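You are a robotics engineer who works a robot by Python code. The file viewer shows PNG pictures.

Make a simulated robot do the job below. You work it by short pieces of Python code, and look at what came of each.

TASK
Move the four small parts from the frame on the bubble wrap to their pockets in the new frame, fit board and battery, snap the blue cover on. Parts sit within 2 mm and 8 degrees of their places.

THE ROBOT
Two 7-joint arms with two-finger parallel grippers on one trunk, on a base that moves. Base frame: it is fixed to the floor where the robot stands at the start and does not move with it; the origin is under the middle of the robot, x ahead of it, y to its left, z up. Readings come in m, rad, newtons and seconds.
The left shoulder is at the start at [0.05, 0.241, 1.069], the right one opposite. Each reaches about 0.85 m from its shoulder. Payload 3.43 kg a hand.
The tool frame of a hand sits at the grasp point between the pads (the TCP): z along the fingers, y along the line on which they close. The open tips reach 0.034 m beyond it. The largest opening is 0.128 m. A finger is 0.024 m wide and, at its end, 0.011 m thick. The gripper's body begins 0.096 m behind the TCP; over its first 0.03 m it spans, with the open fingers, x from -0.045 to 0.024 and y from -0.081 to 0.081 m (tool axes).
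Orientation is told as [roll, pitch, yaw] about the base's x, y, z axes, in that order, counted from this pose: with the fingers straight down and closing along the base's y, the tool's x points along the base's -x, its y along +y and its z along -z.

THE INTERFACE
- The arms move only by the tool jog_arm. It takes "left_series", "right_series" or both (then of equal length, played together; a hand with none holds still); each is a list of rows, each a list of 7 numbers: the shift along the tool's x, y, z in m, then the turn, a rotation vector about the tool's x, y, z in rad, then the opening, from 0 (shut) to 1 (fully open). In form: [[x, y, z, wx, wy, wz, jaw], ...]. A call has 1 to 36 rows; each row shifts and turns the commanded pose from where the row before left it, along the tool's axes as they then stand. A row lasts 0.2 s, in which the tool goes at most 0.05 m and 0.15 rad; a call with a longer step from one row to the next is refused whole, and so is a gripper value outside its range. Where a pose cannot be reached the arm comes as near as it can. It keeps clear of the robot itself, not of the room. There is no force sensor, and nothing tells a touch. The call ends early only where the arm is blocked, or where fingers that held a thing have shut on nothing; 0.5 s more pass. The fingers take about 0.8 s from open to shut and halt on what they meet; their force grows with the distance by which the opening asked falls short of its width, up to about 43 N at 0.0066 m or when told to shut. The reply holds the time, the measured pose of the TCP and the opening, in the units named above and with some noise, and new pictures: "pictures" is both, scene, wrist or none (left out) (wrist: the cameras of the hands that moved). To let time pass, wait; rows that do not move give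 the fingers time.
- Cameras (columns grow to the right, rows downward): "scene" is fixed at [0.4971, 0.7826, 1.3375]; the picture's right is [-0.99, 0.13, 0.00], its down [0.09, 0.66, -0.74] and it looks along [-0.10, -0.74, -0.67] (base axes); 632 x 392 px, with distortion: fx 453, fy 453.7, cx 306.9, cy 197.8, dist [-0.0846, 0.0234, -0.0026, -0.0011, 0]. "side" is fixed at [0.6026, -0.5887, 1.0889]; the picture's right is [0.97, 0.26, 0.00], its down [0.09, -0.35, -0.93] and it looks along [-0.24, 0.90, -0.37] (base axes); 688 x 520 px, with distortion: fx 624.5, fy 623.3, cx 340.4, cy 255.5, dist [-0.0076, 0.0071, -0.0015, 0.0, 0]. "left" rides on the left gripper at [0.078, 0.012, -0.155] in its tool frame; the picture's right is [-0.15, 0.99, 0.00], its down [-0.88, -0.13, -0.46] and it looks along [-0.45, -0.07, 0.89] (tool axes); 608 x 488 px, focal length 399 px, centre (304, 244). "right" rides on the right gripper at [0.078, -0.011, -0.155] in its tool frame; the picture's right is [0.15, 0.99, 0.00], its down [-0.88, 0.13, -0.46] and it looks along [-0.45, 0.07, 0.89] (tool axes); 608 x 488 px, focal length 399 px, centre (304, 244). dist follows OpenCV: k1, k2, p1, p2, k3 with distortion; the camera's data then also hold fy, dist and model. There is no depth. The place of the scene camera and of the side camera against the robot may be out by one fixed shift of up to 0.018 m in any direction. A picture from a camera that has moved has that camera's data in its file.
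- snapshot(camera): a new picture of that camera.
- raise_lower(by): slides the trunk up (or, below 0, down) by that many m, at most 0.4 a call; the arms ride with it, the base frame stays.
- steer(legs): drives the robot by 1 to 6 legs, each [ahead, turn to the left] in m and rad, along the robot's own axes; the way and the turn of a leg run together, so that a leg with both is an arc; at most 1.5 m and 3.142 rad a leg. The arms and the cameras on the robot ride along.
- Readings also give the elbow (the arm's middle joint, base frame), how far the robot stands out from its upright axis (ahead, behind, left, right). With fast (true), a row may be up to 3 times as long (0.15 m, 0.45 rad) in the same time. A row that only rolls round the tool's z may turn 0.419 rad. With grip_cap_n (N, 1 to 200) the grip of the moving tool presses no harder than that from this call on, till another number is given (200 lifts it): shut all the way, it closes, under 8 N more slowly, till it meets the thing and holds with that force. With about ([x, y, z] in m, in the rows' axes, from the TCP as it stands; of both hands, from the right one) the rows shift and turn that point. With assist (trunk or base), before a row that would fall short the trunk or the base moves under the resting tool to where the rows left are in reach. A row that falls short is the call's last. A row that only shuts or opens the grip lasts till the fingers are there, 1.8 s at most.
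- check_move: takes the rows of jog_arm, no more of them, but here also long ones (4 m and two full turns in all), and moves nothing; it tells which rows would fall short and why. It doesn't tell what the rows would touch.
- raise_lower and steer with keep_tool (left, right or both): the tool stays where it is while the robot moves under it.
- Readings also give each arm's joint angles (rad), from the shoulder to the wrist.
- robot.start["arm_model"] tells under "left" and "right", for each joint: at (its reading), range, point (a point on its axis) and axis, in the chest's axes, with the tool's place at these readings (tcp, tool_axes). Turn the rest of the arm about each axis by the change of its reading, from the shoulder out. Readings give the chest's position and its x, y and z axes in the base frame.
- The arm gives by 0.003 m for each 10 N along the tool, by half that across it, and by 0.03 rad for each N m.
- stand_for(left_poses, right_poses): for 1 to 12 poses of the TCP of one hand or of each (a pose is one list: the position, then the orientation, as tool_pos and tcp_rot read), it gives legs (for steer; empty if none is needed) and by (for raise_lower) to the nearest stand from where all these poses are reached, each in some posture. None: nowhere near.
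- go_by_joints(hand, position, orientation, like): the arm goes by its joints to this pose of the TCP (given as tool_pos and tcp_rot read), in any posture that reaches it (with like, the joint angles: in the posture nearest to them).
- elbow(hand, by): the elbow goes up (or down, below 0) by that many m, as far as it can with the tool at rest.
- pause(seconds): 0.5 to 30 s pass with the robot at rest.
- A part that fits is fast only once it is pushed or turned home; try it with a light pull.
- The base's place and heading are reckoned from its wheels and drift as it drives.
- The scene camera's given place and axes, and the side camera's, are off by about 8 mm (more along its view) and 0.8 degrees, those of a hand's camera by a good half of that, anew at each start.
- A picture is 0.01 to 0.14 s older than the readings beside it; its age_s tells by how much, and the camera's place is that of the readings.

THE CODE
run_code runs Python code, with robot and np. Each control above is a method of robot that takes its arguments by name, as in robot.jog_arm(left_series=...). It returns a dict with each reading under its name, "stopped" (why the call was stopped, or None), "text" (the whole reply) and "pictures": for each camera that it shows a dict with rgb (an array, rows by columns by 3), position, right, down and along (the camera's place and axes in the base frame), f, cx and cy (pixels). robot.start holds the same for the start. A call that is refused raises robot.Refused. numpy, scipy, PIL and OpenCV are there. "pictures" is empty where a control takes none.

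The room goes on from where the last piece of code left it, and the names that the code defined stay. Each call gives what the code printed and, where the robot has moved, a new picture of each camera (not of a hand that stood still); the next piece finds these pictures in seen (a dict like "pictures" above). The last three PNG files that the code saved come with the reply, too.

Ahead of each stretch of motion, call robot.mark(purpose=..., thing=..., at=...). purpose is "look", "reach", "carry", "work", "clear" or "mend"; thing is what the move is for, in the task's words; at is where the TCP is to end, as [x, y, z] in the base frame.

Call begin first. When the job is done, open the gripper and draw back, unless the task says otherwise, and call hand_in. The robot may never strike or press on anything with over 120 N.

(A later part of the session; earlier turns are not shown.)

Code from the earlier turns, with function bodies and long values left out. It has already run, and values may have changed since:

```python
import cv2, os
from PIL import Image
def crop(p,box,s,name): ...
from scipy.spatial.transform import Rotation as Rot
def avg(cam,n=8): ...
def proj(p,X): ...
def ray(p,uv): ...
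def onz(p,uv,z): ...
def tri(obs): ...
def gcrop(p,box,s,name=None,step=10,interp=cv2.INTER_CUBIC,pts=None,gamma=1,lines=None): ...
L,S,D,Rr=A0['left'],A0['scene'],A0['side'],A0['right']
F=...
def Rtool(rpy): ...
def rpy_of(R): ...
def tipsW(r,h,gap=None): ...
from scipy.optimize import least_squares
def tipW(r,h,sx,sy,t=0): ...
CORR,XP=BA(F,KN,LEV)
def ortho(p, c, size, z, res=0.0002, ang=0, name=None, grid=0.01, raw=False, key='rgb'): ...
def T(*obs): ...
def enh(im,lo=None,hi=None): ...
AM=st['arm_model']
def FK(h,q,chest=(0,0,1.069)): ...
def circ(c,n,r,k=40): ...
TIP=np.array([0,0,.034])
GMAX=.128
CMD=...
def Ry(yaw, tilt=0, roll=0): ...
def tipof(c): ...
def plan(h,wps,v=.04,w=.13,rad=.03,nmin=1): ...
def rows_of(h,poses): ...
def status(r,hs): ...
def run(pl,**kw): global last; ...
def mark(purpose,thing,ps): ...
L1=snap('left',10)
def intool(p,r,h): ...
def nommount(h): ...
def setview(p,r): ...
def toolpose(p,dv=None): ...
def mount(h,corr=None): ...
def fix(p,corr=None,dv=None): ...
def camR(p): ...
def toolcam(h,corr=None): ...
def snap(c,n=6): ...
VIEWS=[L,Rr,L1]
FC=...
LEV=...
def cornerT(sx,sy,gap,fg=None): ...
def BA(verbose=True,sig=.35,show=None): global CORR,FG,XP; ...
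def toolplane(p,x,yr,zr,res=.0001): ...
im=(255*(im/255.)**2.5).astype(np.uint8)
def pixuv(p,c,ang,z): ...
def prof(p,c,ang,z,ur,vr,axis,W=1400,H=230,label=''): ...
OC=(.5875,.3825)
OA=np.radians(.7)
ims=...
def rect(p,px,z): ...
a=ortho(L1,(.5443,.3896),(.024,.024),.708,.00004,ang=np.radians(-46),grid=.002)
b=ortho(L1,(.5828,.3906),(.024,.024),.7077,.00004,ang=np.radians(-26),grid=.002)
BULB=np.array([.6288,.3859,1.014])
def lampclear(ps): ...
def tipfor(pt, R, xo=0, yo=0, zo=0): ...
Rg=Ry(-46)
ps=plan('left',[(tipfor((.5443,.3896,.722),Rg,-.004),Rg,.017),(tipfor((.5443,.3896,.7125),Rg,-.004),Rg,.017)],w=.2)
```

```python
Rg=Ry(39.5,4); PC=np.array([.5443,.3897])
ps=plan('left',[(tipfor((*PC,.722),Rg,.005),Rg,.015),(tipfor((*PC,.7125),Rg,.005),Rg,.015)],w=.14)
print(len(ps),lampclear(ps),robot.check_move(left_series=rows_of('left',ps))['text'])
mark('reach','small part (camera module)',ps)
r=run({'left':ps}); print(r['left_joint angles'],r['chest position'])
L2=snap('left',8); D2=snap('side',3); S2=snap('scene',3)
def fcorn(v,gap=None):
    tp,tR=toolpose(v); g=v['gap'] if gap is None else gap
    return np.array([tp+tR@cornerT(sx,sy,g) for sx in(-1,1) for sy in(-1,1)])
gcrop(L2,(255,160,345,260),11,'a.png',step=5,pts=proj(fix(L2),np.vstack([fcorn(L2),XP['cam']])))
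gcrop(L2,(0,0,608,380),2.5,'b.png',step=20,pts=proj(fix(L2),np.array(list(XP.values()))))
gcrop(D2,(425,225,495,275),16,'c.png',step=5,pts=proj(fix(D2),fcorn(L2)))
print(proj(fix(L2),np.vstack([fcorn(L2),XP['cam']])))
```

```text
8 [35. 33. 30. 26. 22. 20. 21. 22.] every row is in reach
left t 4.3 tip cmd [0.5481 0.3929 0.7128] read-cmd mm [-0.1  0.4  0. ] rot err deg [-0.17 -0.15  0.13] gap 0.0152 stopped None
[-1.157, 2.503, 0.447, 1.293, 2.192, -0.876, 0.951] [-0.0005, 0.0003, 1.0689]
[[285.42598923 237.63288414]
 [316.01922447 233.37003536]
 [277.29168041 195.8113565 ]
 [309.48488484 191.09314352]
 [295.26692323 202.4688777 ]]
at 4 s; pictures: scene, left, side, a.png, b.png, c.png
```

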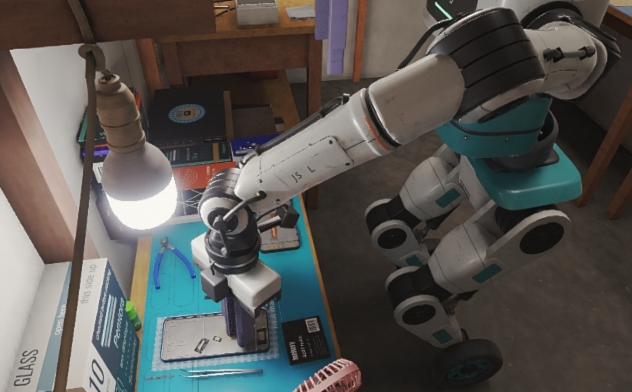

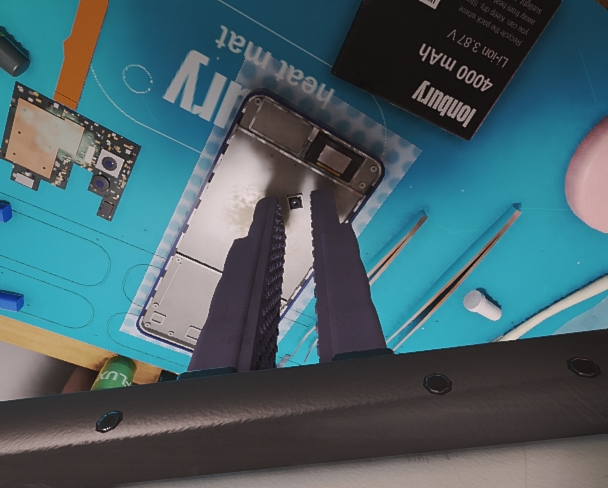

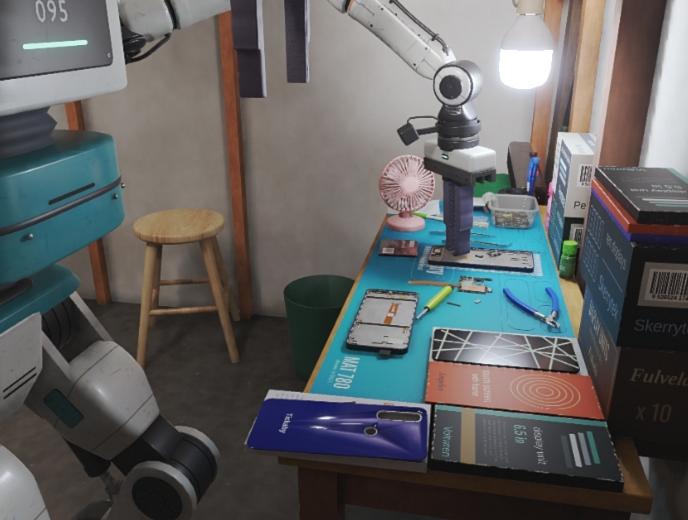

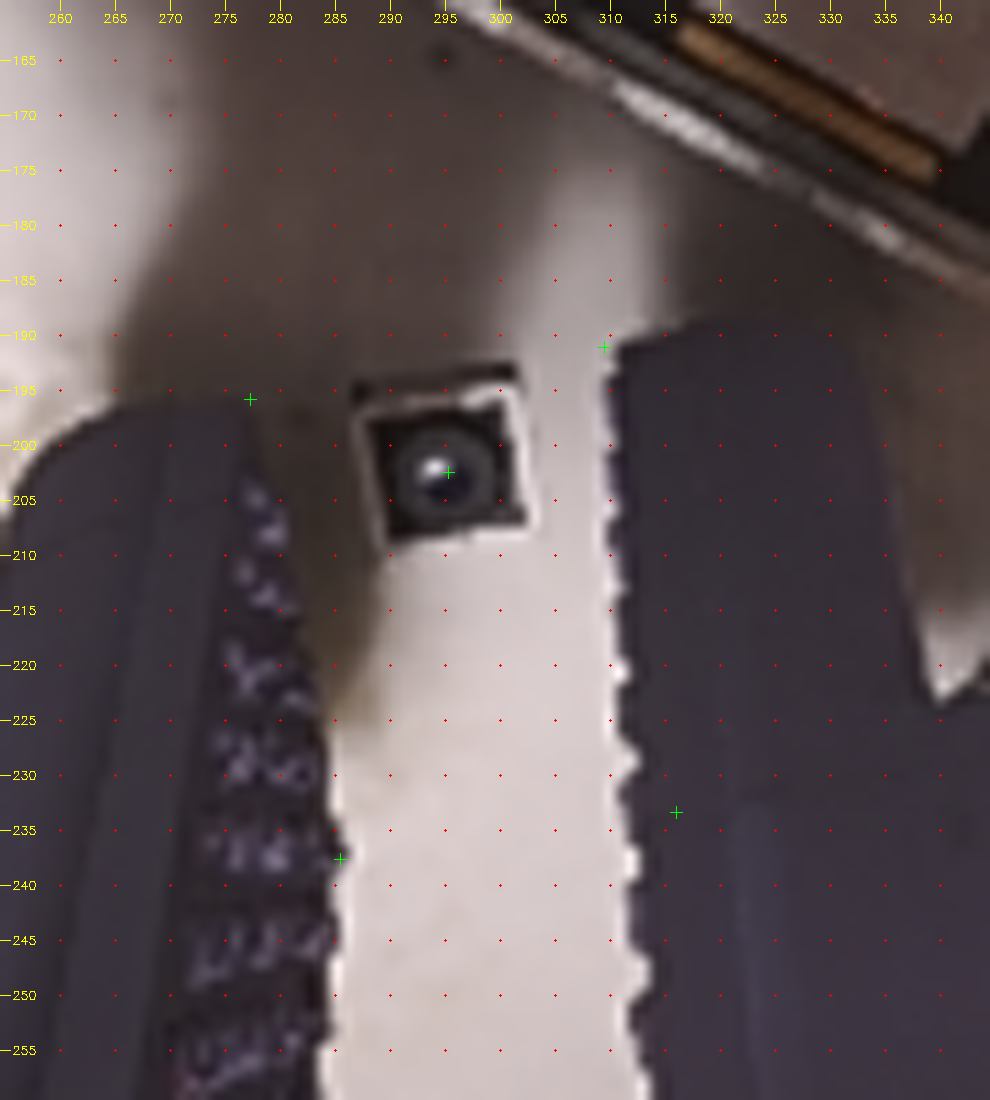

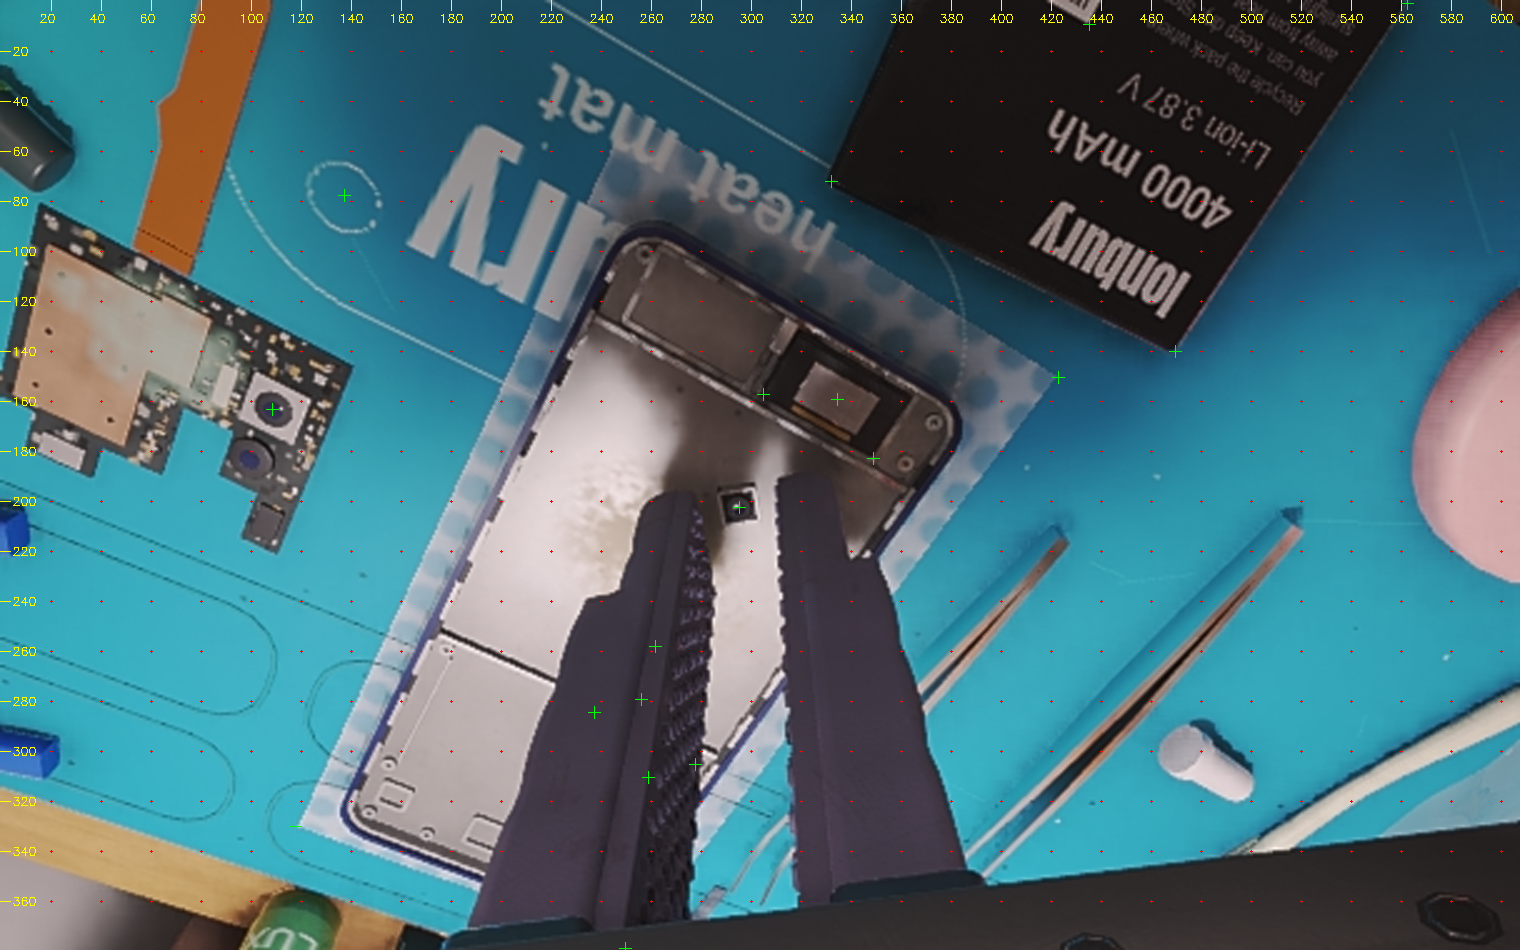

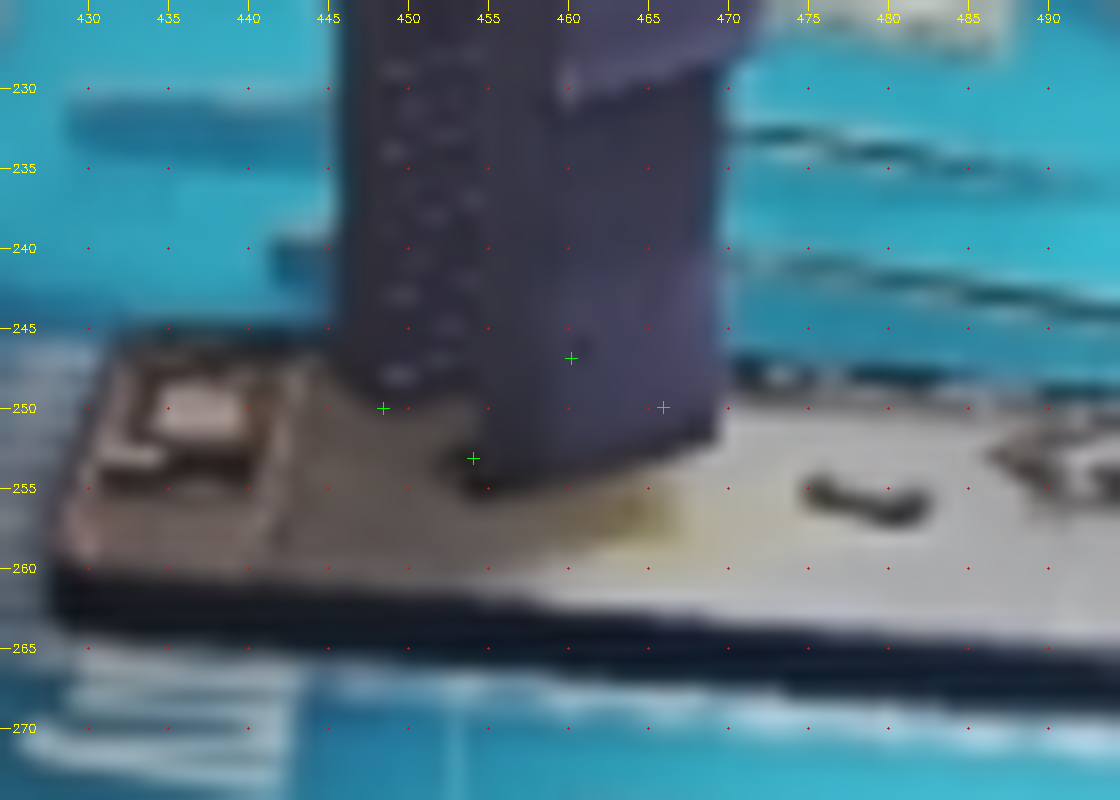

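```python
def gray(im): return im[...,0]*.6+im[...,1]*.25+im[...,2]*.15
def match(ref,new,X,half=.006,srch=.002,res=.00015,Xn=None,dang=0):
    Xn=X if Xn is None else Xn
    a=gray(ortho(ref,X[:2],(2*half,2*half),X[2],res,grid=0,key='rgbf')); n=int(round(srch/res)); s=a.shape[0]+2*n
    b=gray(ortho(new,Xn[:2],((s+.01)*res,(s+.01)*res),Xn[2],res,grid=0,key='rgbf',ang=dang))
    f=lambda g:cv2.GaussianBlur(g,(0,0),.0004/res)-cv2.GaussianBlur(g,(0,0),.002/res)
    a,b=f(np.log(a.clip(0)+20)),f(np.log(b.clip(0)+20)); m=cv2.matchTemplate(b.astype(np.float32),a.astype(np.float32),cv2.TM_CCOEFF_NORMED); j,i=np.unravel_index(m.argmax(),m.shape)
    if not(0<i<m.shape[1]-1 and 0<j<m.shape[0]-1): return None,0
    di=.5*(m[j,i-1]-m[j,i+1])/(m[j,i-1]-2*m[j,i]+m[j,i+1]); dj=.5*(m[j-1,i]-m[j+1,i])/(m[j-1,i]-2*m[j,i]+m[j+1,i])
    d=np.array([(i+di-n)*res,-(j+dj-n)*res]); ca,sa=np.cos(dang),np.sin(dang)
    return proj(fix(new),np.array(Xn)+[ca*d[0]-sa*d[1],sa*d[0]+ca*d[1],0]),m[j,i]
PATCH={}
def addpatch(k,ref,uv,z,half,lev=None):
    X=onz(fix(ref),np.array(uv,float),z); PATCH[k]=(ref,uv,half); F[k]=[(ref,uv)]; XP[k]=X
    if lev is not None: LEV[lev].append(k)
def track(k,v,thr=.75,srch=.002):
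    ref,uv,half=PATCH[k]; X=onz(fix(ref),np.array(uv,float),XP[k][2]); q=proj(fix(v),X); h,w=v['rgb'].shape[:2]
    if not(12<q[0]<w-12 and 12<q[1]<h-12): return
    m,s=match(ref,v,X,half,srch)
    if s>thr: F[k]=[o for o in F[k] if o[0] is not v]+[(v,tuple(m))]
    return round(float(s),2)
for k,uv,z,half,lev in [('bt1',(322,104),.7056,.006,0),('bt2',(356,93),.7056,.006,0),('bt3',(300,80),.7056,.006,0),('bt4',(350,65),.7056,.006,0),('bt5',(345,43),.7056,.006,0),
   ('mt1',(182,173),.7014,.005,3),('mt2',(153.6,232.9),.7014,.007,3),('mt3',(173,197),.7014,.005,3),('mt4',(413.7,139.2),.7014,.0025,3),('mt5',(371.3,167),.7014,.0025,3)]:
    addpatch(k,L1,uv,z,half,lev); print(k,[track(k,v) for v in(L,L2,S,Rr)])
for k in list(PATCH):
    if len(F[k])<2:
        del F[k],PATCH[k]
        for g in LEV:
            if k in g: g.remove(k)
def tiles(p,pts,r=9,s=14,name='a.png',gam=.7,cols=5):
    ims=[]
    for q in pts:
        x,y=int(round(q[0])),int(round(q[1])); x=min(max(x,r),p['rgb'].shape[1]-r-1); y=min(max(y,r),p['rgb'].shape[0]-r-1)
        c=gcrop(p,(x-r,y-r,x+r+1,y+r+1),s,step=5,pts=[q],gamma=gam); c[:,-2:]=255;c[-2:]=255; ims.append(c)
    while len(ims)%cols: ims.append(ims[0]*0)
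    im=np.vstack([np.hstack(ims[i:i+cols]) for i in range(0,len(ims),cols)])
    if name: Image.fromarray(im).save(name)
    return im
ks=['batt_c','batt_d','wrap1','wrap3','cam','spk','spk1','spk2','bcam','lab3']
pp=proj(fix(L2),np.array([XP[k] for k in ks])); print(np.round(pp,1)); tiles(L2,pp)
im=ortho(L2,(.5875,.3825),(.18,.09),.706,.00012,ang=OA); Image.fromarray((255*(im/255.)**.7).astype(np.uint8)).save('b.png')
ortho(L2,(.58,.285),(.08,.08),.703,.00008,name='c.png',grid=.005);
```

```text
bt1 [0.9, 0.96, 0.77, 0.53]
bt2 [0.88, 0.95, 0.73, 0.65]
bt3 [0.93, 0.98, 0.65, 0.49]
bt4 [0.92, 0.98, 0.68, 0.5]
bt5 [0.84, 0.97, 0.7, 0.51]
mt1 [0.9, 0.95, 0.72, 0.0]
mt2 [0.65, 0.96, 0.65, 0.0]
mt3 [0.94, 0.96, 0.9, 0.0]
mt4 [0.84, 0.89, 0.8, 0.72]
mt5 [0.97, 0.97, 0.79, 0.7]
[[469.5 140.3]
 [332.1  72.1]
 [422.9 150.3]
 [117.7 330. ]
 [295.3 202.5]
 [334.7 159.4]
 [305.  157.5]
 [349.  182.7]
 [108.5 163.4]
 [435.3   9.4]]
at 4 s; pictures: a.png, b.png, c.png
```

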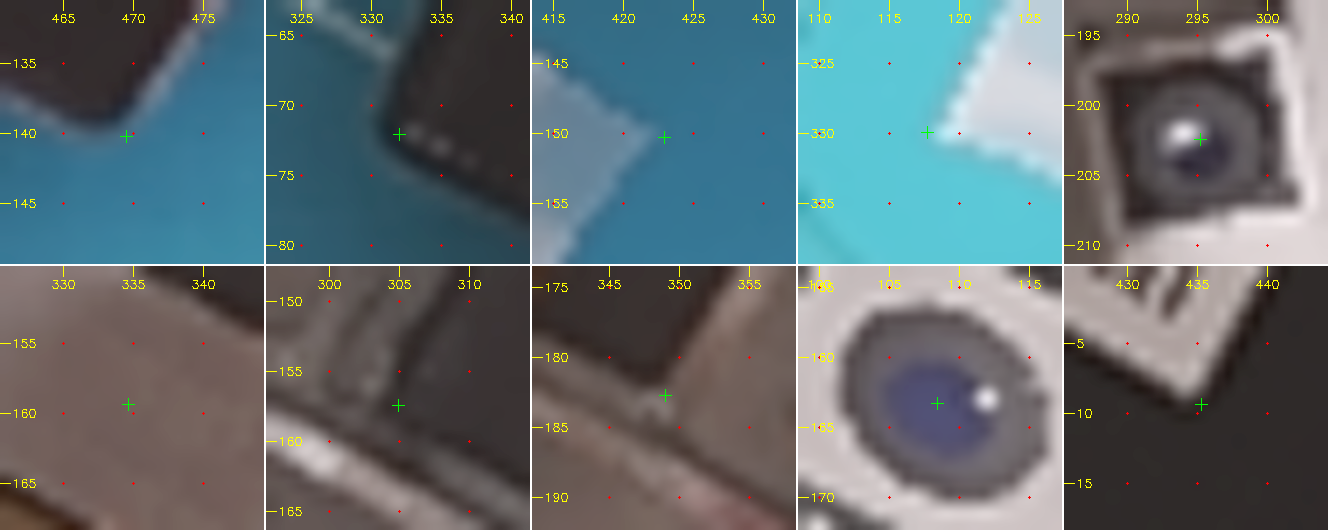

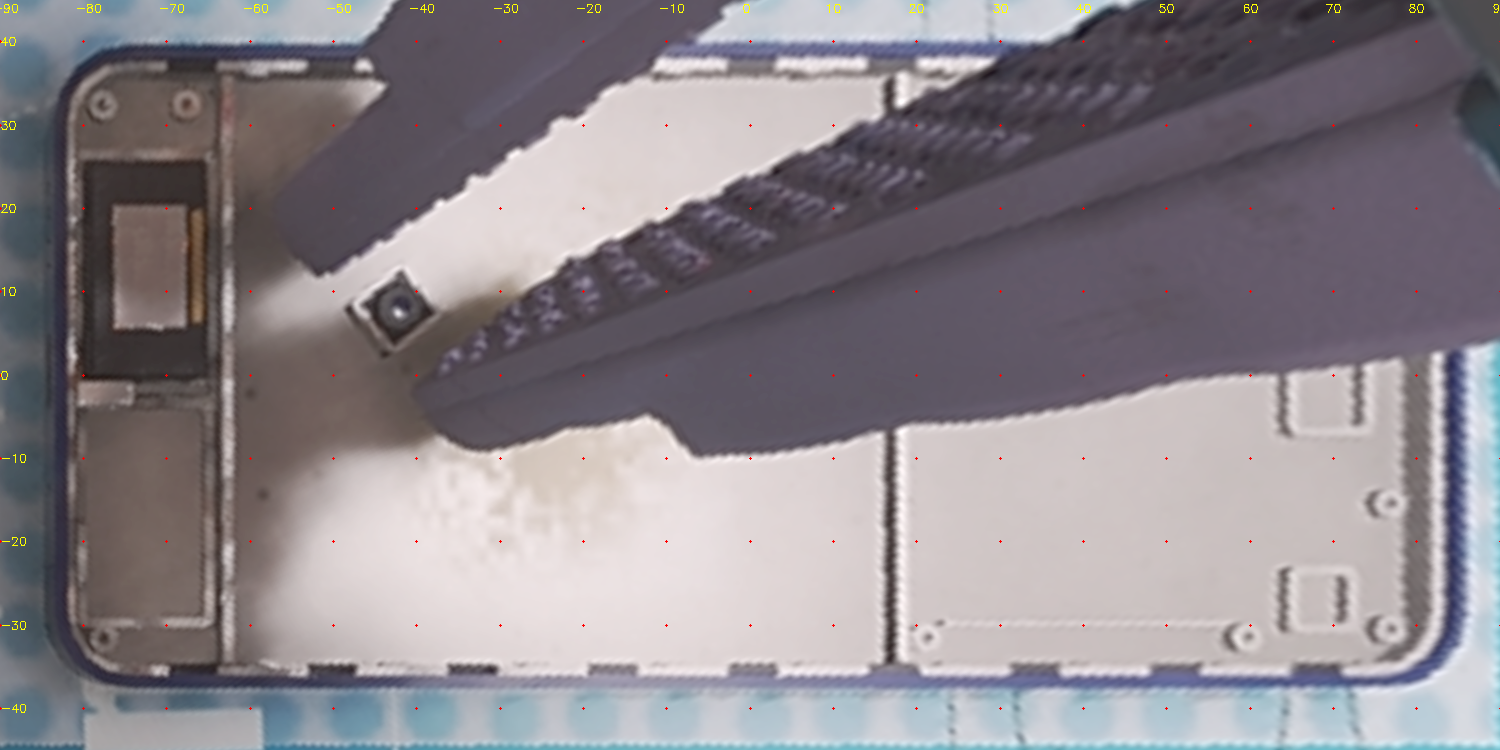

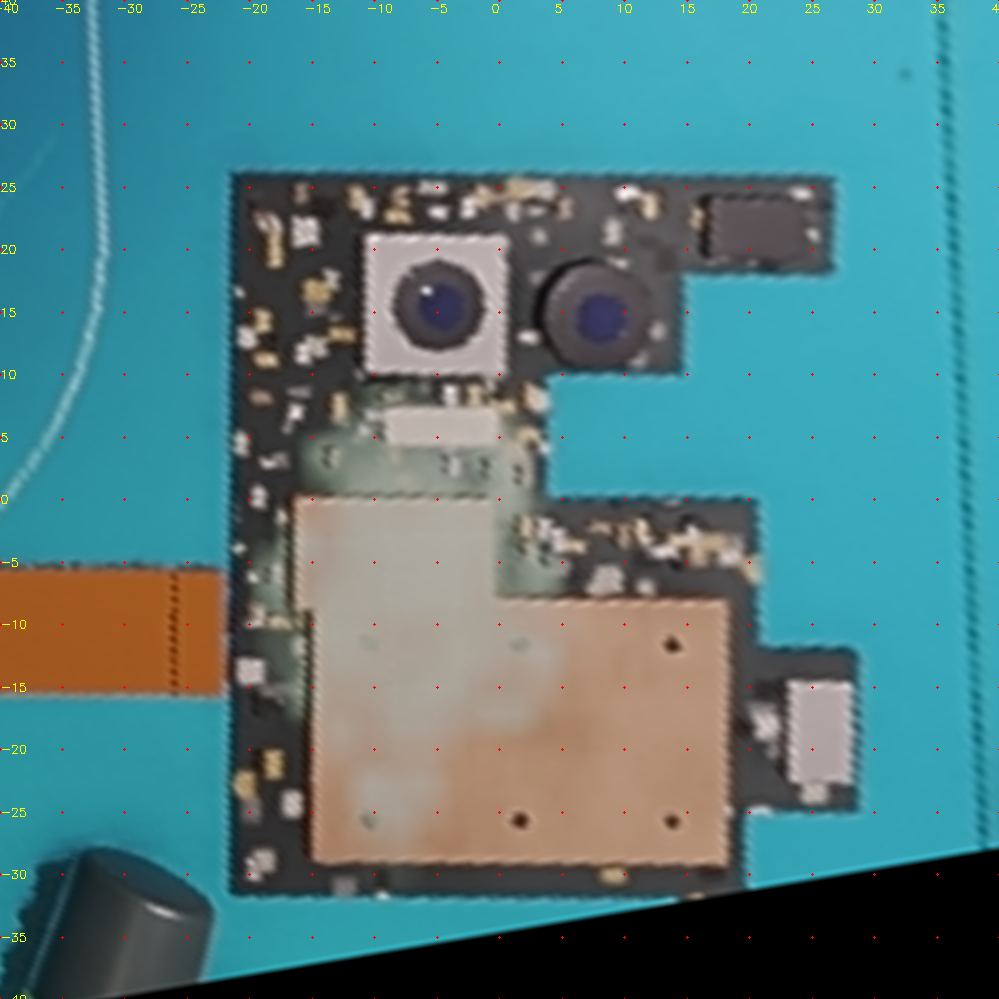

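```python
VIEWS.append(L2)
for k,uv in [('wrap1',(422.3,149.6)),('wrap3',(117.8,330.3)),('cam',(294.9,202.8)),('lab3',(434.5,9.3)),('spk2',(348.6,182.7)),('bcam',(108.7,163.9))]: F[k].append((L2,uv))
FC+=[(L2,L2,1,-1,(277.0,195.8)),(L2,L2,1,1,(310.0,190.8))]
BA(show=['circle','cam','spk','ear','white','bt1','bt3','mt1','mt3','mt4','wrap1','wrap3','bcam','sb1','sb2','sb3','sb4'])
tp,tR=toolpose(L2); print('tip now',tp+tR@TIP,'cmd',tipof(CMD['left']),'part in tool',tR.T@(XP['cam']-tp))
```

```text
scene [-1.  -4.   8.   0.  -3.7 11.3] [1.9 1.9 1.5 2.5 2.5 2. ]
side [  2.7   7.4  -0.1  -1.1  -5.3 -10.1] [1.5 1.5 2.2 1.5 1.5 1.7]
left [ 3.1 -1.3  0.5  0.2 -1.6 -6.3] [0.4 0.5 0.6 2.  1.9 1.3]
right [-4.   6.   9.5 -1.1 -2.6 -2.3] [0.5 0.5 0.9 2.1 2.1 1.6]
FG [-0.23  0.6  -0.02]
dv [-0.04 -0.08  0.45  0.37 -0.48 -0.07 -0.11] cam-read /2 [-0.58  0.8  -0.32] [ 0.28  0.87 -0.59]
dv [ 0.2   0.12  0.09  0.3   0.1  -0.15 -0.04] cam-read /2 [-0.12 -0.49  0.52] [-0.11 -0.09  0.46]
dv [-0.1  -0.11 -0.57 -0.54  0.45  0.62  0.18] cam-read /2 [-0.02  0.19 -0.22] [0.73 0.04 0.56]
dv [-0.06  0.08  0.01  0.25  0.2  -0.85  0.14] cam-read /2 [ 0.07 -0.37 -0.42] [-0.2   1.31  0.52]
circle [0.5302 0.299  0.7011] [0.5 0.4 0.7] [[-0.1, 0.1], [0.1, 0.3], [-0.1, 0.1], [-0.0, 0.0]]
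wrap1 [0.4899 0.4307 0.7024] [0.4 0.4 0.7] [[-0.2, -0.3], [0.5, -0.2], [-0.0, -0.0], [0.0, -0.1], [-0.2, 0.1], [0.1, 0.4]]
wrap3 [0.6823 0.3385 0.7024] [0.7 0.5 0.7] [[0.1, 0.3], [-0.1, -0.1], [-0.2, 0.2], [0.1, -0.0], [0.0, -0.1]]
cam [0.5445 0.3897 0.7078] [0.5 0.3 0.8] [[-0.1, 0.0], [0.1, 0.1], [0.3, -0.1], [0.0, 0.1], [0.1, -0.1]]
ear [0.5833 0.3906 0.7078] [0.7 0.4 1.1] [[-0.1, 0.1], [-0.1, -0.0], [0.1, -0.1]]
white [0.4798 0.1496 0.705 ] [0.5 0.5 0.8] [[-0.2, 0.0], [0.1, 0.1], [0.3, -0.3], [0.0, -0.1]]
bcam [0.5743 0.3009 0.7048] [0.6 0.4 0.9] [[-0.0, 0.1], [-0.1, 0.2], [0.1, -0.1], [-0.0, -0.0]]
spk [0.5146 0.3942 0.7088] [0.4 0.4 0.8] [[-0.1, -0.1], [0.1, 0.0], [-0.1, -0.3], [-0.0, 0.2]]
sb1 [0.5951 0.3938 0.7118] [0.7 0.4 1.1] [[-0.2, -0.1], [0.1, -0.0], [-0.1, -0.1]]
sb2 [0.6075 0.4144 0.7091] [0.7 0.4 1. ] [[0.0, 0.5], [0.0, -0.3], [-0.1, -0.2]]
sb3 [0.6185 0.4074 0.7067] [0.7 0.4 1. ] [[0.1, 0.2], [-0.0, -0.1], [0.0, -0.0]]
sb4 [0.6059 0.387  0.7089] [0.7 0.4 1.1] [[-0.1, -0.1], [0.0, 0.1], [0.0, 0.1]]
bt1 [0.4687 0.4143 0.7057] [0.4 0.3 0.7] [[-0.0, 0.0], [0.1, -0.1], [-0.1, -0.1], [-0.1, 0.2]]
bt3 [0.4552 0.4046 0.7057] [0.4 0.3 0.7] [[0.0, 0.0], [0.1, -0.1], [-0.1, -0.0]]
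mt1 [0.4951 0.328  0.7011] [0.4 0.4 0.7] [[-0.0, -0.0], [0.1, -0.0], [-0.0, 0.0]]
mt3 [0.5089 0.3183 0.7011] [0.4 0.4 0.7] [[-0.1, 0.2], [0.2, 0.0], [0.0, -0.1], [-0.0, 0.2]]
mt4 [0.4961 0.4633 0.7011] [0.4 0.4 0.7] [[-0.1, -0.1], [0.1, 0.1], [0.1, -0.0], [-0.3, -0.0]]
[[0.3, 0.5], [-0.2, -0.4], [0.1, 0.2], [0.1, -0.4], [-0.0, 0.3], [-0.3, 0.2], [0.3, -0.6], [0.2, 0.0], [0.3, -0.1], [-0.4, 0.1], [-0.1, 0.2], [-0.4, -0.2], [-0.0, 0.4], [0.1, -0.1], [-0.1, 0.1], [-0.1, 0.3], [-0.6, 0.1], [0.0, 0.0], [-0.1, 0.2]]
tip now [0.54797728 0.39302099 0.71246895] cmd [0.54814872 0.39287264 0.71284878] part in tool [ 0.00514404 -0.00035878  0.03833397]
at 4 s; pictures: none, as the robot has not moved
```

```python
def grip(ps,g): return list(ps)+[(ps[-1][0],ps[-1][1],g)]
def here(h): return [(CMD[h]['p'],CMD[h]['R'],CMD[h]['g'])]
t=tipof(CMD['left'])+Rg@np.array([0,-.0003,0])+[0,0,-.0061]
ps=grip(plan('left',[(t,Rg,.015)],nmin=2),0)
mark('reach','small part (camera module)',ps)
r=run({'left':ps},grip_cap_n=3)
L3=snap('left',8)
def locate(v,keys=None,thr=.8,srch=.003,verbose=True):
    # fit this view's pose to the mapped patches
    for it in range(2):
        obs=[]
        for k in (keys or PATCH):
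            ref,uv,half=PATCH[k]; X=onz(fix(ref),np.array(uv,float),XP[k][2]); q=proj(fix(v),X)
            if not(15<q[0]<593 and 15<q[1]<340): continue
            m,s=match(ref,v,X,half,srch)
            if s>thr: obs.append((k,XP[k],m))
        Xs=np.array([o[1] for o in obs]);U=np.array([o[2] for o in obs])
        f=lambda d:np.r_[((proj(fix(v,dv=d),Xs)-U)/.15).ravel(),d/np.array([.0007]*3+[.0015]*3)]
        s=least_squares(f,v['dv'],x_scale=.001,loss='soft_l1',f_scale=2); v['dv']=s.x
    tp,tR=toolpose(v); c=v['cmd'][v['cam']]
    if verbose: print('n',len(obs),'rms px',round(float(np.sqrt(np.mean((s.fun[:-6]*.15)**2))),2),'dv',np.round(s.x*1e3,2),'tip',np.round(tp+tR@TIP,5),'tip-cmd',np.round((tp+tR@TIP-tipof(c))*1e3,2),'rot-cmd',np.round(np.degrees(Rot.from_matrix(tR@c['R'].T).as_rotvec()),2))
    return obs
locate(L2);locate(L3)
gcrop(L3,(255,160,345,260),11,'a.png',step=5,gamma=.6,pts=proj(fix(L3),np.vstack([fcorn(L3),XP['cam']])));
```

```text
left t 6.0 tip cmd [0.5483 0.3926 0.7067] read-cmd mm [1.7 0.4 0.6] rot err deg [-0.17 -0.15  0.02] gap 0.0077 stopped None
n 10 rms px 0.05 dv [-0.09  0.04  0.03  0.72 -0.5  -0.9 ] tip [0.54797 0.393   0.7125 ] tip-cmd [-0.18  0.13 -0.35] rot-cmd [-0.14 -0.11  0.11]
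n 10 rms px 0.06 dv [-1.21 -0.54 -0.49 -0.35 -0.61  0.02] tip [0.54892 0.39258 0.70681] tip-cmd [ 0.58 -0.06  0.06] rot-cmd [-0.17 -0.12 -0.01]
at 6 s; pictures: scene, left, side, a.png
```

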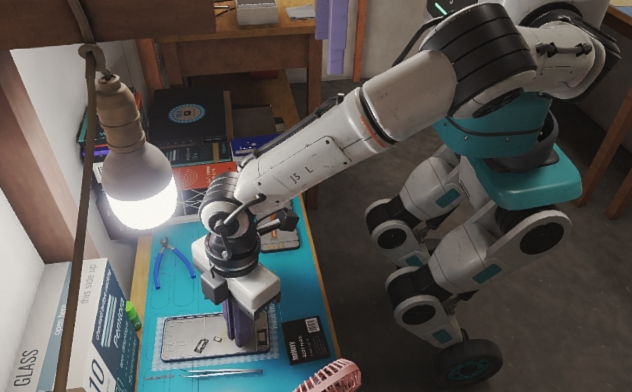

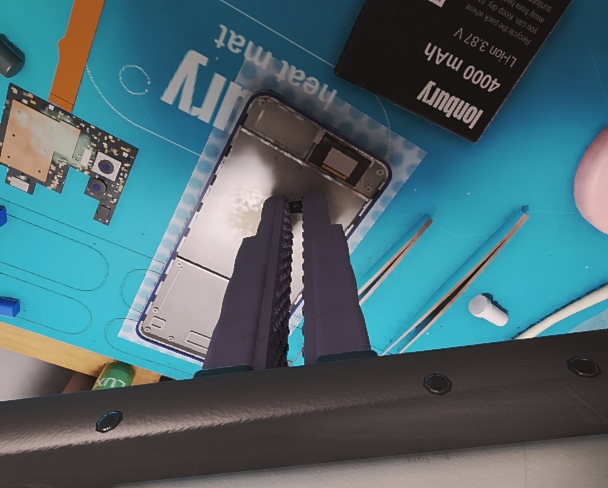

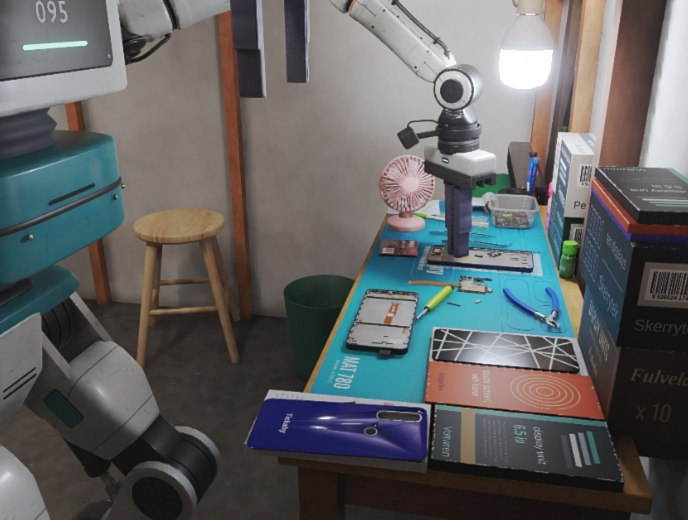

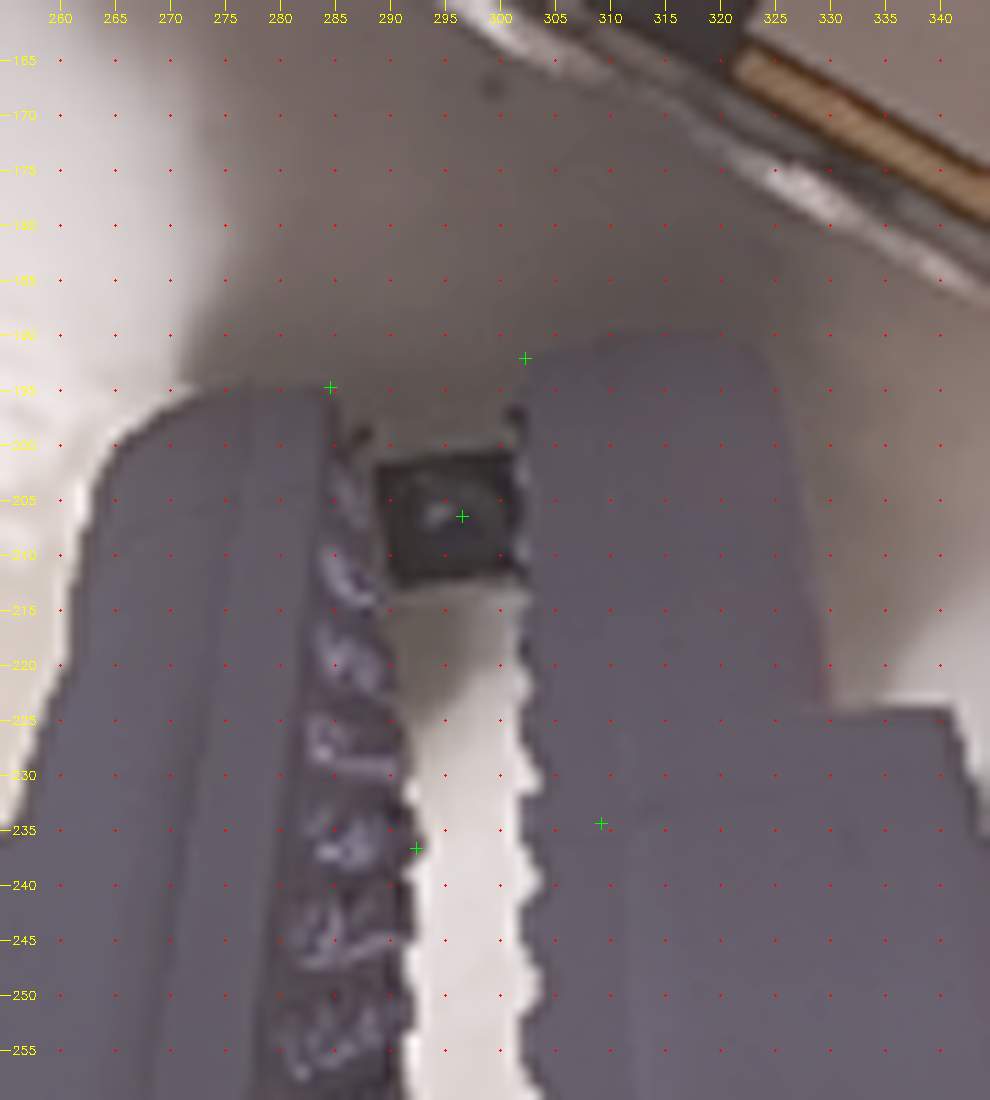

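```python
Rp=Ry(92.3,4); t0=tipof(CMD['left'])
pl=plan('left',[(t0+[-.002,-.002,.035],Ry(43,4),0),((.4915,.15,.745),Ry(88,4),0),((.4915,.112,.728),Rp,0)],nmin=14)
pr=plan('right',[((.38,-.23,.90),Ry(5),GMAX)],v=.045)
print(len(pl),len(pr),lampclear(pl))
c=robot.check_move(left_series=rows_of('left',pl),right_series=rows_of('right',pr+[pr[-1]]*(len(pl)-len(pr))))['text']; print(c)
if c.count('every row is in reach')>=1 and 'short' not in c:
    mark('carry','small part (camera module)',pl)
    r=run({'left':pl,'right':pr}); print(r['text'])
    L4=snap('left',10); D4=snap('side',3); S4=snap('scene',3)
    NC=np.array([.474,.1355]);NA=np.radians(-87.7)
    ortho(L4,NC,(.18,.09),.705,.00012,ang=NA,name='a.png')
```

```text
14 9 [ 22.  20.  27.  42.  61.  82. 104. 128. 152. 175. 200. 223. 239. 245.]
left hand would fall short: row 8, 9, 10, 11, 12, 13, 14 (row 8: joint 1, 2 at its end (1 is at the shoulder); short by 0.019 m and 0.052 rad; another posture of the arm reaches the last pose; with assist the robot looks for a place from which the rows are in reach)
at 6 s; pictures: scene, side
```

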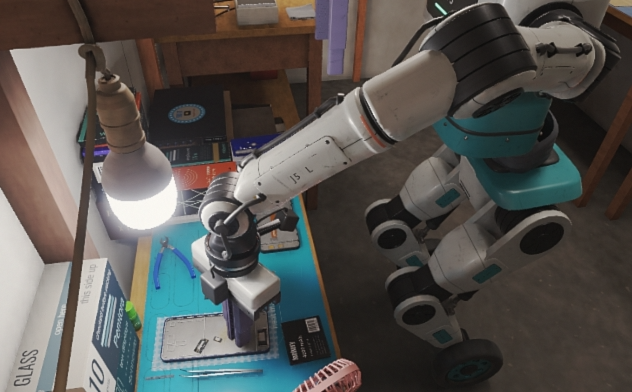

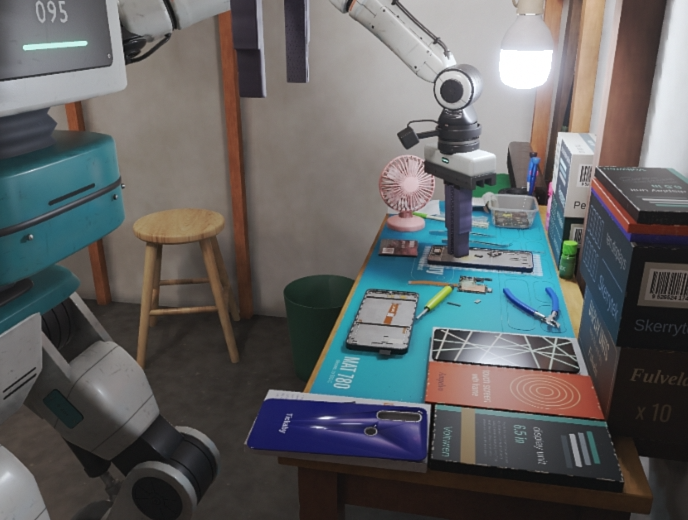

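```python
RNG=np.array(AM['left']['range'])
def IK(h,tip,R,q0,wreg=.003):
    p=np.array(tip)-R@TIP; rg=np.array(AM[h]['range'])
    def f(q):
        pts,_,Rt=FK(h,q); return np.r_[pts[-1]-p,.3*Rot.from_matrix(Rt@R.T).as_rotvec(),wreg*(q-q0)]
    s=least_squares(f,np.clip(q0,rg[:,0]+1e-3,rg[:,1]-1e-3),bounds=(rg[:,0],rg[:,1])); return s.x,np.linalg.norm(s.fun[:6])
def swing(qa,qb,n=13,show=True):
    o=[]
    for t in np.linspace(0,1,n):
        pts,_,Rt=FK('left',qa+(qb-qa)*t); o.append(np.r_[pts[-1],pts[5],pts[3],np.degrees(np.arccos(np.clip(-Rt[2,2],-1,1)))])
    o=np.array(o); a,b=o[0,:3],o[-1,:3]; e=b-a; s=np.clip((o[:,:3]-a)@e/max(e@e,1e-9),0,1); dev=np.linalg.norm(o[:,:3]-a-np.outer(s,e),axis=1).max()
    if show: print(np.round(o,3))
    return dev,min(a[2],b[2])-o[:,2].min(),np.linalg.norm(np.diff(o[:,:3],axis=0),axis=1).sum(),o[:,-1].max()
qn=np.array(last['left_joint angles']);print(qn)
for A in [(.46,.38,.80),(.42,.38,.80),(.38,.39,.80),(.35,.42,.80)]:
    qa,e=IK('left',A,Ry(50,4),qn)
    for B in [(.47,.17,.78),(.43,.25,.79),(.39,.30,.80)]:
        for q3 in(-1.2,-1.7,-2.2):
            qb,e2=IK('left',B,Ry(80,4),np.array([1.4,.6,q3,1.7,1.8,-1.3,1.8]))
            print(A,B,np.round(qa,2),np.round(qb,2),round(e+e2,4),np.round(swing(qa,qb,show=False),3))
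print(robot.stand_for(left_poses=[[.4915,.07,.74,*map(float,rpy_of(Rp))],[.6,.41,.742,*map(float,rpy_of(Ry(-31,14)))],[.478,-.114,.745,0,0,.09]]))
```

```text
[-1.157  2.534  0.398  1.285  2.255 -0.841  0.92 ]
(0.46, 0.38, 0.8) (0.47, 0.17, 0.78) [-0.66  2.5   0.14  1.77  2.23 -0.83  1.24] [ 1.47  0.63 -1.5   1.73  1.45 -1.65  2.49] 0.0001 [ 0.164  0.077  0.611 22.582]
(0.46, 0.38, 0.8) (0.47, 0.17, 0.78) [-0.66  2.5   0.14  1.77  2.23 -0.83  1.24] [ 1.66  0.62 -1.75  1.73  1.58 -1.49  2.49] 0.0001 [ 0.162  0.075  0.615 26.889]
(0.46, 0.38, 0.8) (0.47, 0.17, 0.78) [-0.66  2.5   0.14  1.77  2.23 -0.83  1.24] [ 1.85  0.58 -2.    1.73  1.72 -1.32  2.48] 0.0001 [ 0.159  0.075  0.627 32.096]
(0.46, 0.38, 0.8) (0.43, 0.25, 0.79) [-0.66  2.5   0.14  1.77  2.23 -0.83  1.24] [ 1.43  0.92 -1.43  1.94  1.46 -1.68  2.41] 0.0001 [ 0.165  0.055  0.506 16.237]
(0.46, 0.38, 0.8) (0.43, 0.25, 0.79) [-0.66  2.5   0.14  1.77  2.23 -0.83  1.24] [ 1.66  0.92 -1.71  1.94  1.55 -1.54  2.42] 0.0001 [ 0.168  0.057  0.522 20.091]
(0.46, 0.38, 0.8) (0.43, 0.25, 0.79) [-0.66  2.5   0.14  1.77  2.23 -0.83  1.24] [ 1.9   0.88 -2.01  1.94  1.65 -1.38  2.41] 0.0001 [ 0.167  0.06   0.544 25.241]
(0.46, 0.38, 0.8) (0.39, 0.3, 0.8) [-0.66  2.5   0.14  1.77  2.23 -0.83  1.24] [ 1.39  1.13 -1.36  2.1   1.48 -1.7   2.34] 0.0001 [ 0.169  0.039  0.436 11.801]
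(0.46, 0.38, 0.8) (0.39, 0.3, 0.8) [-0.66  2.5   0.14  1.77  2.23 -0.83  1.24] [ 1.65  1.14 -1.66  2.1   1.54 -1.59  2.35] 0.0001 [ 0.174  0.044  0.462 14.973]
(0.46, 0.38, 0.8) (0.39, 0.3, 0.8) [-0.66  2.5   0.14  1.77  2.23 -0.83  1.24] [ 1.91  1.11 -1.97  2.1   1.61 -1.47  2.35] 0.0001 [ 0.179  0.05   0.49  19.449]
(0.42, 0.38, 0.8) (0.47, 0.17, 0.78) [-0.54  2.52  0.02  1.94  2.23 -0.74  1.26] [ 1.47  0.63 -1.5   1.73  1.45 -1.65  2.49] 0.0001 [ 0.122  0.071  0.532 22.579]
(0.42, 0.38, 0.8) (0.47, 0.17, 0.78) [-0.54  2.52  0.02  1.94  2.23 -0.74  1.26] [ 1.66  0.62 -1.75  1.73  1.58 -1.49  2.49] 0.0001 [ 0.12   0.068  0.537 27.142]
(0.42, 0.38, 0.8) (0.47, 0.17, 0.78) [-0.54  2.52  0.02  1.94  2.23 -0.74  1.26] [ 1.85  0.58 -2.    1.73  1.72 -1.32  2.48] 0.0001 [ 0.119  0.067  0.549 32.485]
(0.42, 0.38, 0.8) (0.43, 0.25, 0.79) [-0.54  2.52  0.02  1.94  2.23 -0.74  1.26] [ 1.43  0.92 -1.43  1.94  1.46 -1.68  2.41] 0.0001 [ 0.125  0.051  0.434 16.484]
(0.42, 0.38, 0.8) (0.43, 0.25, 0.79) [-0.54  2.52  0.02  1.94  2.23 -0.74  1.26] [ 1.66  0.92 -1.71  1.94  1.55 -1.54  2.42] 0.0001 [ 0.127  0.053  0.45  20.663]
(0.42, 0.38, 0.8) (0.43, 0.25, 0.79) [-0.54  2.52  0.02  1.94  2.23 -0.74  1.26] [ 1.9   0.88 -2.01  1.94  1.65 -1.38  2.41] 0.0001 [ 0.126  0.056  0.472 26.017]
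(0.42, 0.38, 0.8) (0.39, 0.3, 0.8) [-0.54  2.52  0.02  1.94  2.23 -0.74  1.26] [ 1.39  1.13 -1.36  2.1   1.48 -1.7   2.34] 0.0001 [ 0.129  0.038  0.369 12.184]
(0.42, 0.38, 0.8) (0.39, 0.3, 0.8) [-0.54  2.52  0.02  1.94  2.23 -0.74  1.26] [ 1.65  1.14 -1.66  2.1   1.54 -1.59  2.35] 0.0001 [ 0.135  0.042  0.393 15.718]
(0.42, 0.38, 0.8) (0.39, 0.3, 0.8) [-0.54  2.52  0.02  1.94  2.23 -0.74  1.26] [ 1.91  1.11 -1.97  2.1   1.61 -1.47  2.35] 0.0001 [ 0.138  0.047  0.421 20.446]
(0.38, 0.39, 0.8) (0.47, 0.17, 0.78) [-0.42  2.56 -0.14  2.07  2.24 -0.65  1.23] [ 1.47  0.63 -1.5   1.73  1.45 -1.65  2.49] 0.0001 [ 0.084  0.067  0.469 22.921]
(0.38, 0.39, 0.8) (0.47, 0.17, 0.78) [-0.42  2.56 -0.14  2.07  2.24 -0.65  1.23] [ 1.66  0.62 -1.75  1.73  1.58 -1.49  2.49] 0.0001 [ 0.083  0.065  0.476 27.658]
(0.38, 0.39, 0.8) (0.47, 0.17, 0.78) [-0.42  2.56 -0.14  2.07  2.24 -0.65  1.23] [ 1.85  0.58 -2.    1.73  1.72 -1.32  2.48] 0.0001 [ 0.081  0.063  0.489 33.415]
(0.38, 0.39, 0.8) (0.43, 0.25, 0.79) [-0.42  2.56 -0.14  2.07  2.24 -0.65  1.23] [ 1.43  0.92 -1.43  1.94  1.46 -1.68  2.41] 0.0001 [ 0.085  0.05   0.375 17.179]
(0.38, 0.39, 0.8) (0.43, 0.25, 0.79) [-0.42  2.56 -0.14  2.07  2.24 -0.65  1.23] [ 1.66  0.92 -1.71  1.94  1.55 -1.54  2.42] 0.0001 [ 0.087  0.052  0.392 21.565]
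(0.38, 0.39, 0.8) (0.43, 0.25, 0.79) [-0.42  2.56 -0.14  2.07  2.24 -0.65  1.23] [ 1.9   0.88 -2.01  1.94  1.65 -1.38  2.41] 0.0001 [ 0.089  0.054  0.415 27.135]
(0.38, 0.39, 0.8) (0.39, 0.3, 0.8) [-0.42  2.56 -0.14  2.07  2.24 -0.65  1.23] [ 1.39  1.13 -1.36  2.1   1.48 -1.7   2.34] 0.0001 [ 0.09   0.038  0.312 13.112]
(0.38, 0.39, 0.8) (0.39, 0.3, 0.8) [-0.42  2.56 -0.14  2.07  2.24 -0.65  1.23] [ 1.65  1.14 -1.66  2.1   1.54 -1.59  2.35] 0.0001 [ 0.096  0.042  0.337 16.89 ]
(0.38, 0.39, 0.8) (0.39, 0.3, 0.8) [-0.42  2.56 -0.14  2.07  2.24 -0.65  1.23] [ 1.91  1.11 -1.97  2.1   1.61 -1.47  2.35] 0.0001 [ 0.098  0.047  0.365 21.79 ]
(0.35, 0.42, 0.8) (0.47, 0.17, 0.78) [-0.33  2.55 -0.3   2.13  2.27 -0.59  1.1 ] [ 1.47  0.63 -1.5   1.73  1.45 -1.65  2.49] 0.0001 [ 0.086  0.071  0.436 23.807]
(0.35, 0.42, 0.8) (0.47, 0.17, 0.78) [-0.33  2.55 -0.3   2.13  2.27 -0.59  1.1 ] [ 1.66  0.62 -1.75  1.73  1.58 -1.49  2.49] 0.0001 [ 0.085  0.069  0.445 28.607]
(0.35, 0.42, 0.8) (0.47, 0.17, 0.78) [-0.33  2.55 -0.3   2.13  2.27 -0.59  1.1 ] [ 1.85  0.58 -2.    1.73  1.72 -1.32  2.48] 0.0001 [ 0.084  0.068  0.46  34.19 ]
(0.35, 0.42, 0.8) (0.43, 0.25, 0.79) [-0.33  2.55 -0.3   2.13  2.27 -0.59  1.1 ] [ 1.43  0.92 -1.43  1.94  1.46 -1.68  2.41] 0.0001 [ 0.071  0.055  0.343 18.387]
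(0.35, 0.42, 0.8) (0.43, 0.25, 0.79) [-0.33  2.55 -0.3   2.13  2.27 -0.59  1.1 ] [ 1.66  0.92 -1.71  1.94  1.55 -1.54  2.42] 0.0001 [ 0.074  0.057  0.36  22.792]
(0.35, 0.42, 0.8) (0.43, 0.25, 0.79) [-0.33  2.55 -0.3   2.13  2.27 -0.59  1.1 ] [ 1.9   0.88 -2.01  1.94  1.65 -1.38  2.41] 0.0001 [ 0.078  0.058  0.385 28.41 ]
(0.35, 0.42, 0.8) (0.39, 0.3, 0.8) [-0.33  2.55 -0.3   2.13  2.27 -0.59  1.1 ] [ 1.39  1.13 -1.36  2.1   1.48 -1.7   2.34] 0.0001 [ 0.066  0.043  0.281 14.573]
(0.35, 0.42, 0.8) (0.39, 0.3, 0.8) [-0.33  2.55 -0.3   2.13  2.27 -0.59  1.1 ] [ 1.65  1.14 -1.66  2.1   1.54 -1.59  2.35] 0.0001 [ 0.07   0.047  0.304 18.312]
(0.35, 0.42, 0.8) (0.39, 0.3, 0.8) [-0.33  2.55 -0.3   2.13  2.27 -0.59  1.1 ] [ 1.91  1.11 -1.97  2.1   1.61 -1.47  2.35] 0.0001 [ 0.074  0.052  0.333 23.302]
{'stopped': None, 'text': 'legs: [[0.075, 0.0], [0.0, -0.262]]\nby: 0.0', 'legs': [[0.075, 0.0], [0.0, -0.262]], 'by': 0.0, 'pictures': {}}
at 6 s; pictures: scene, side
```

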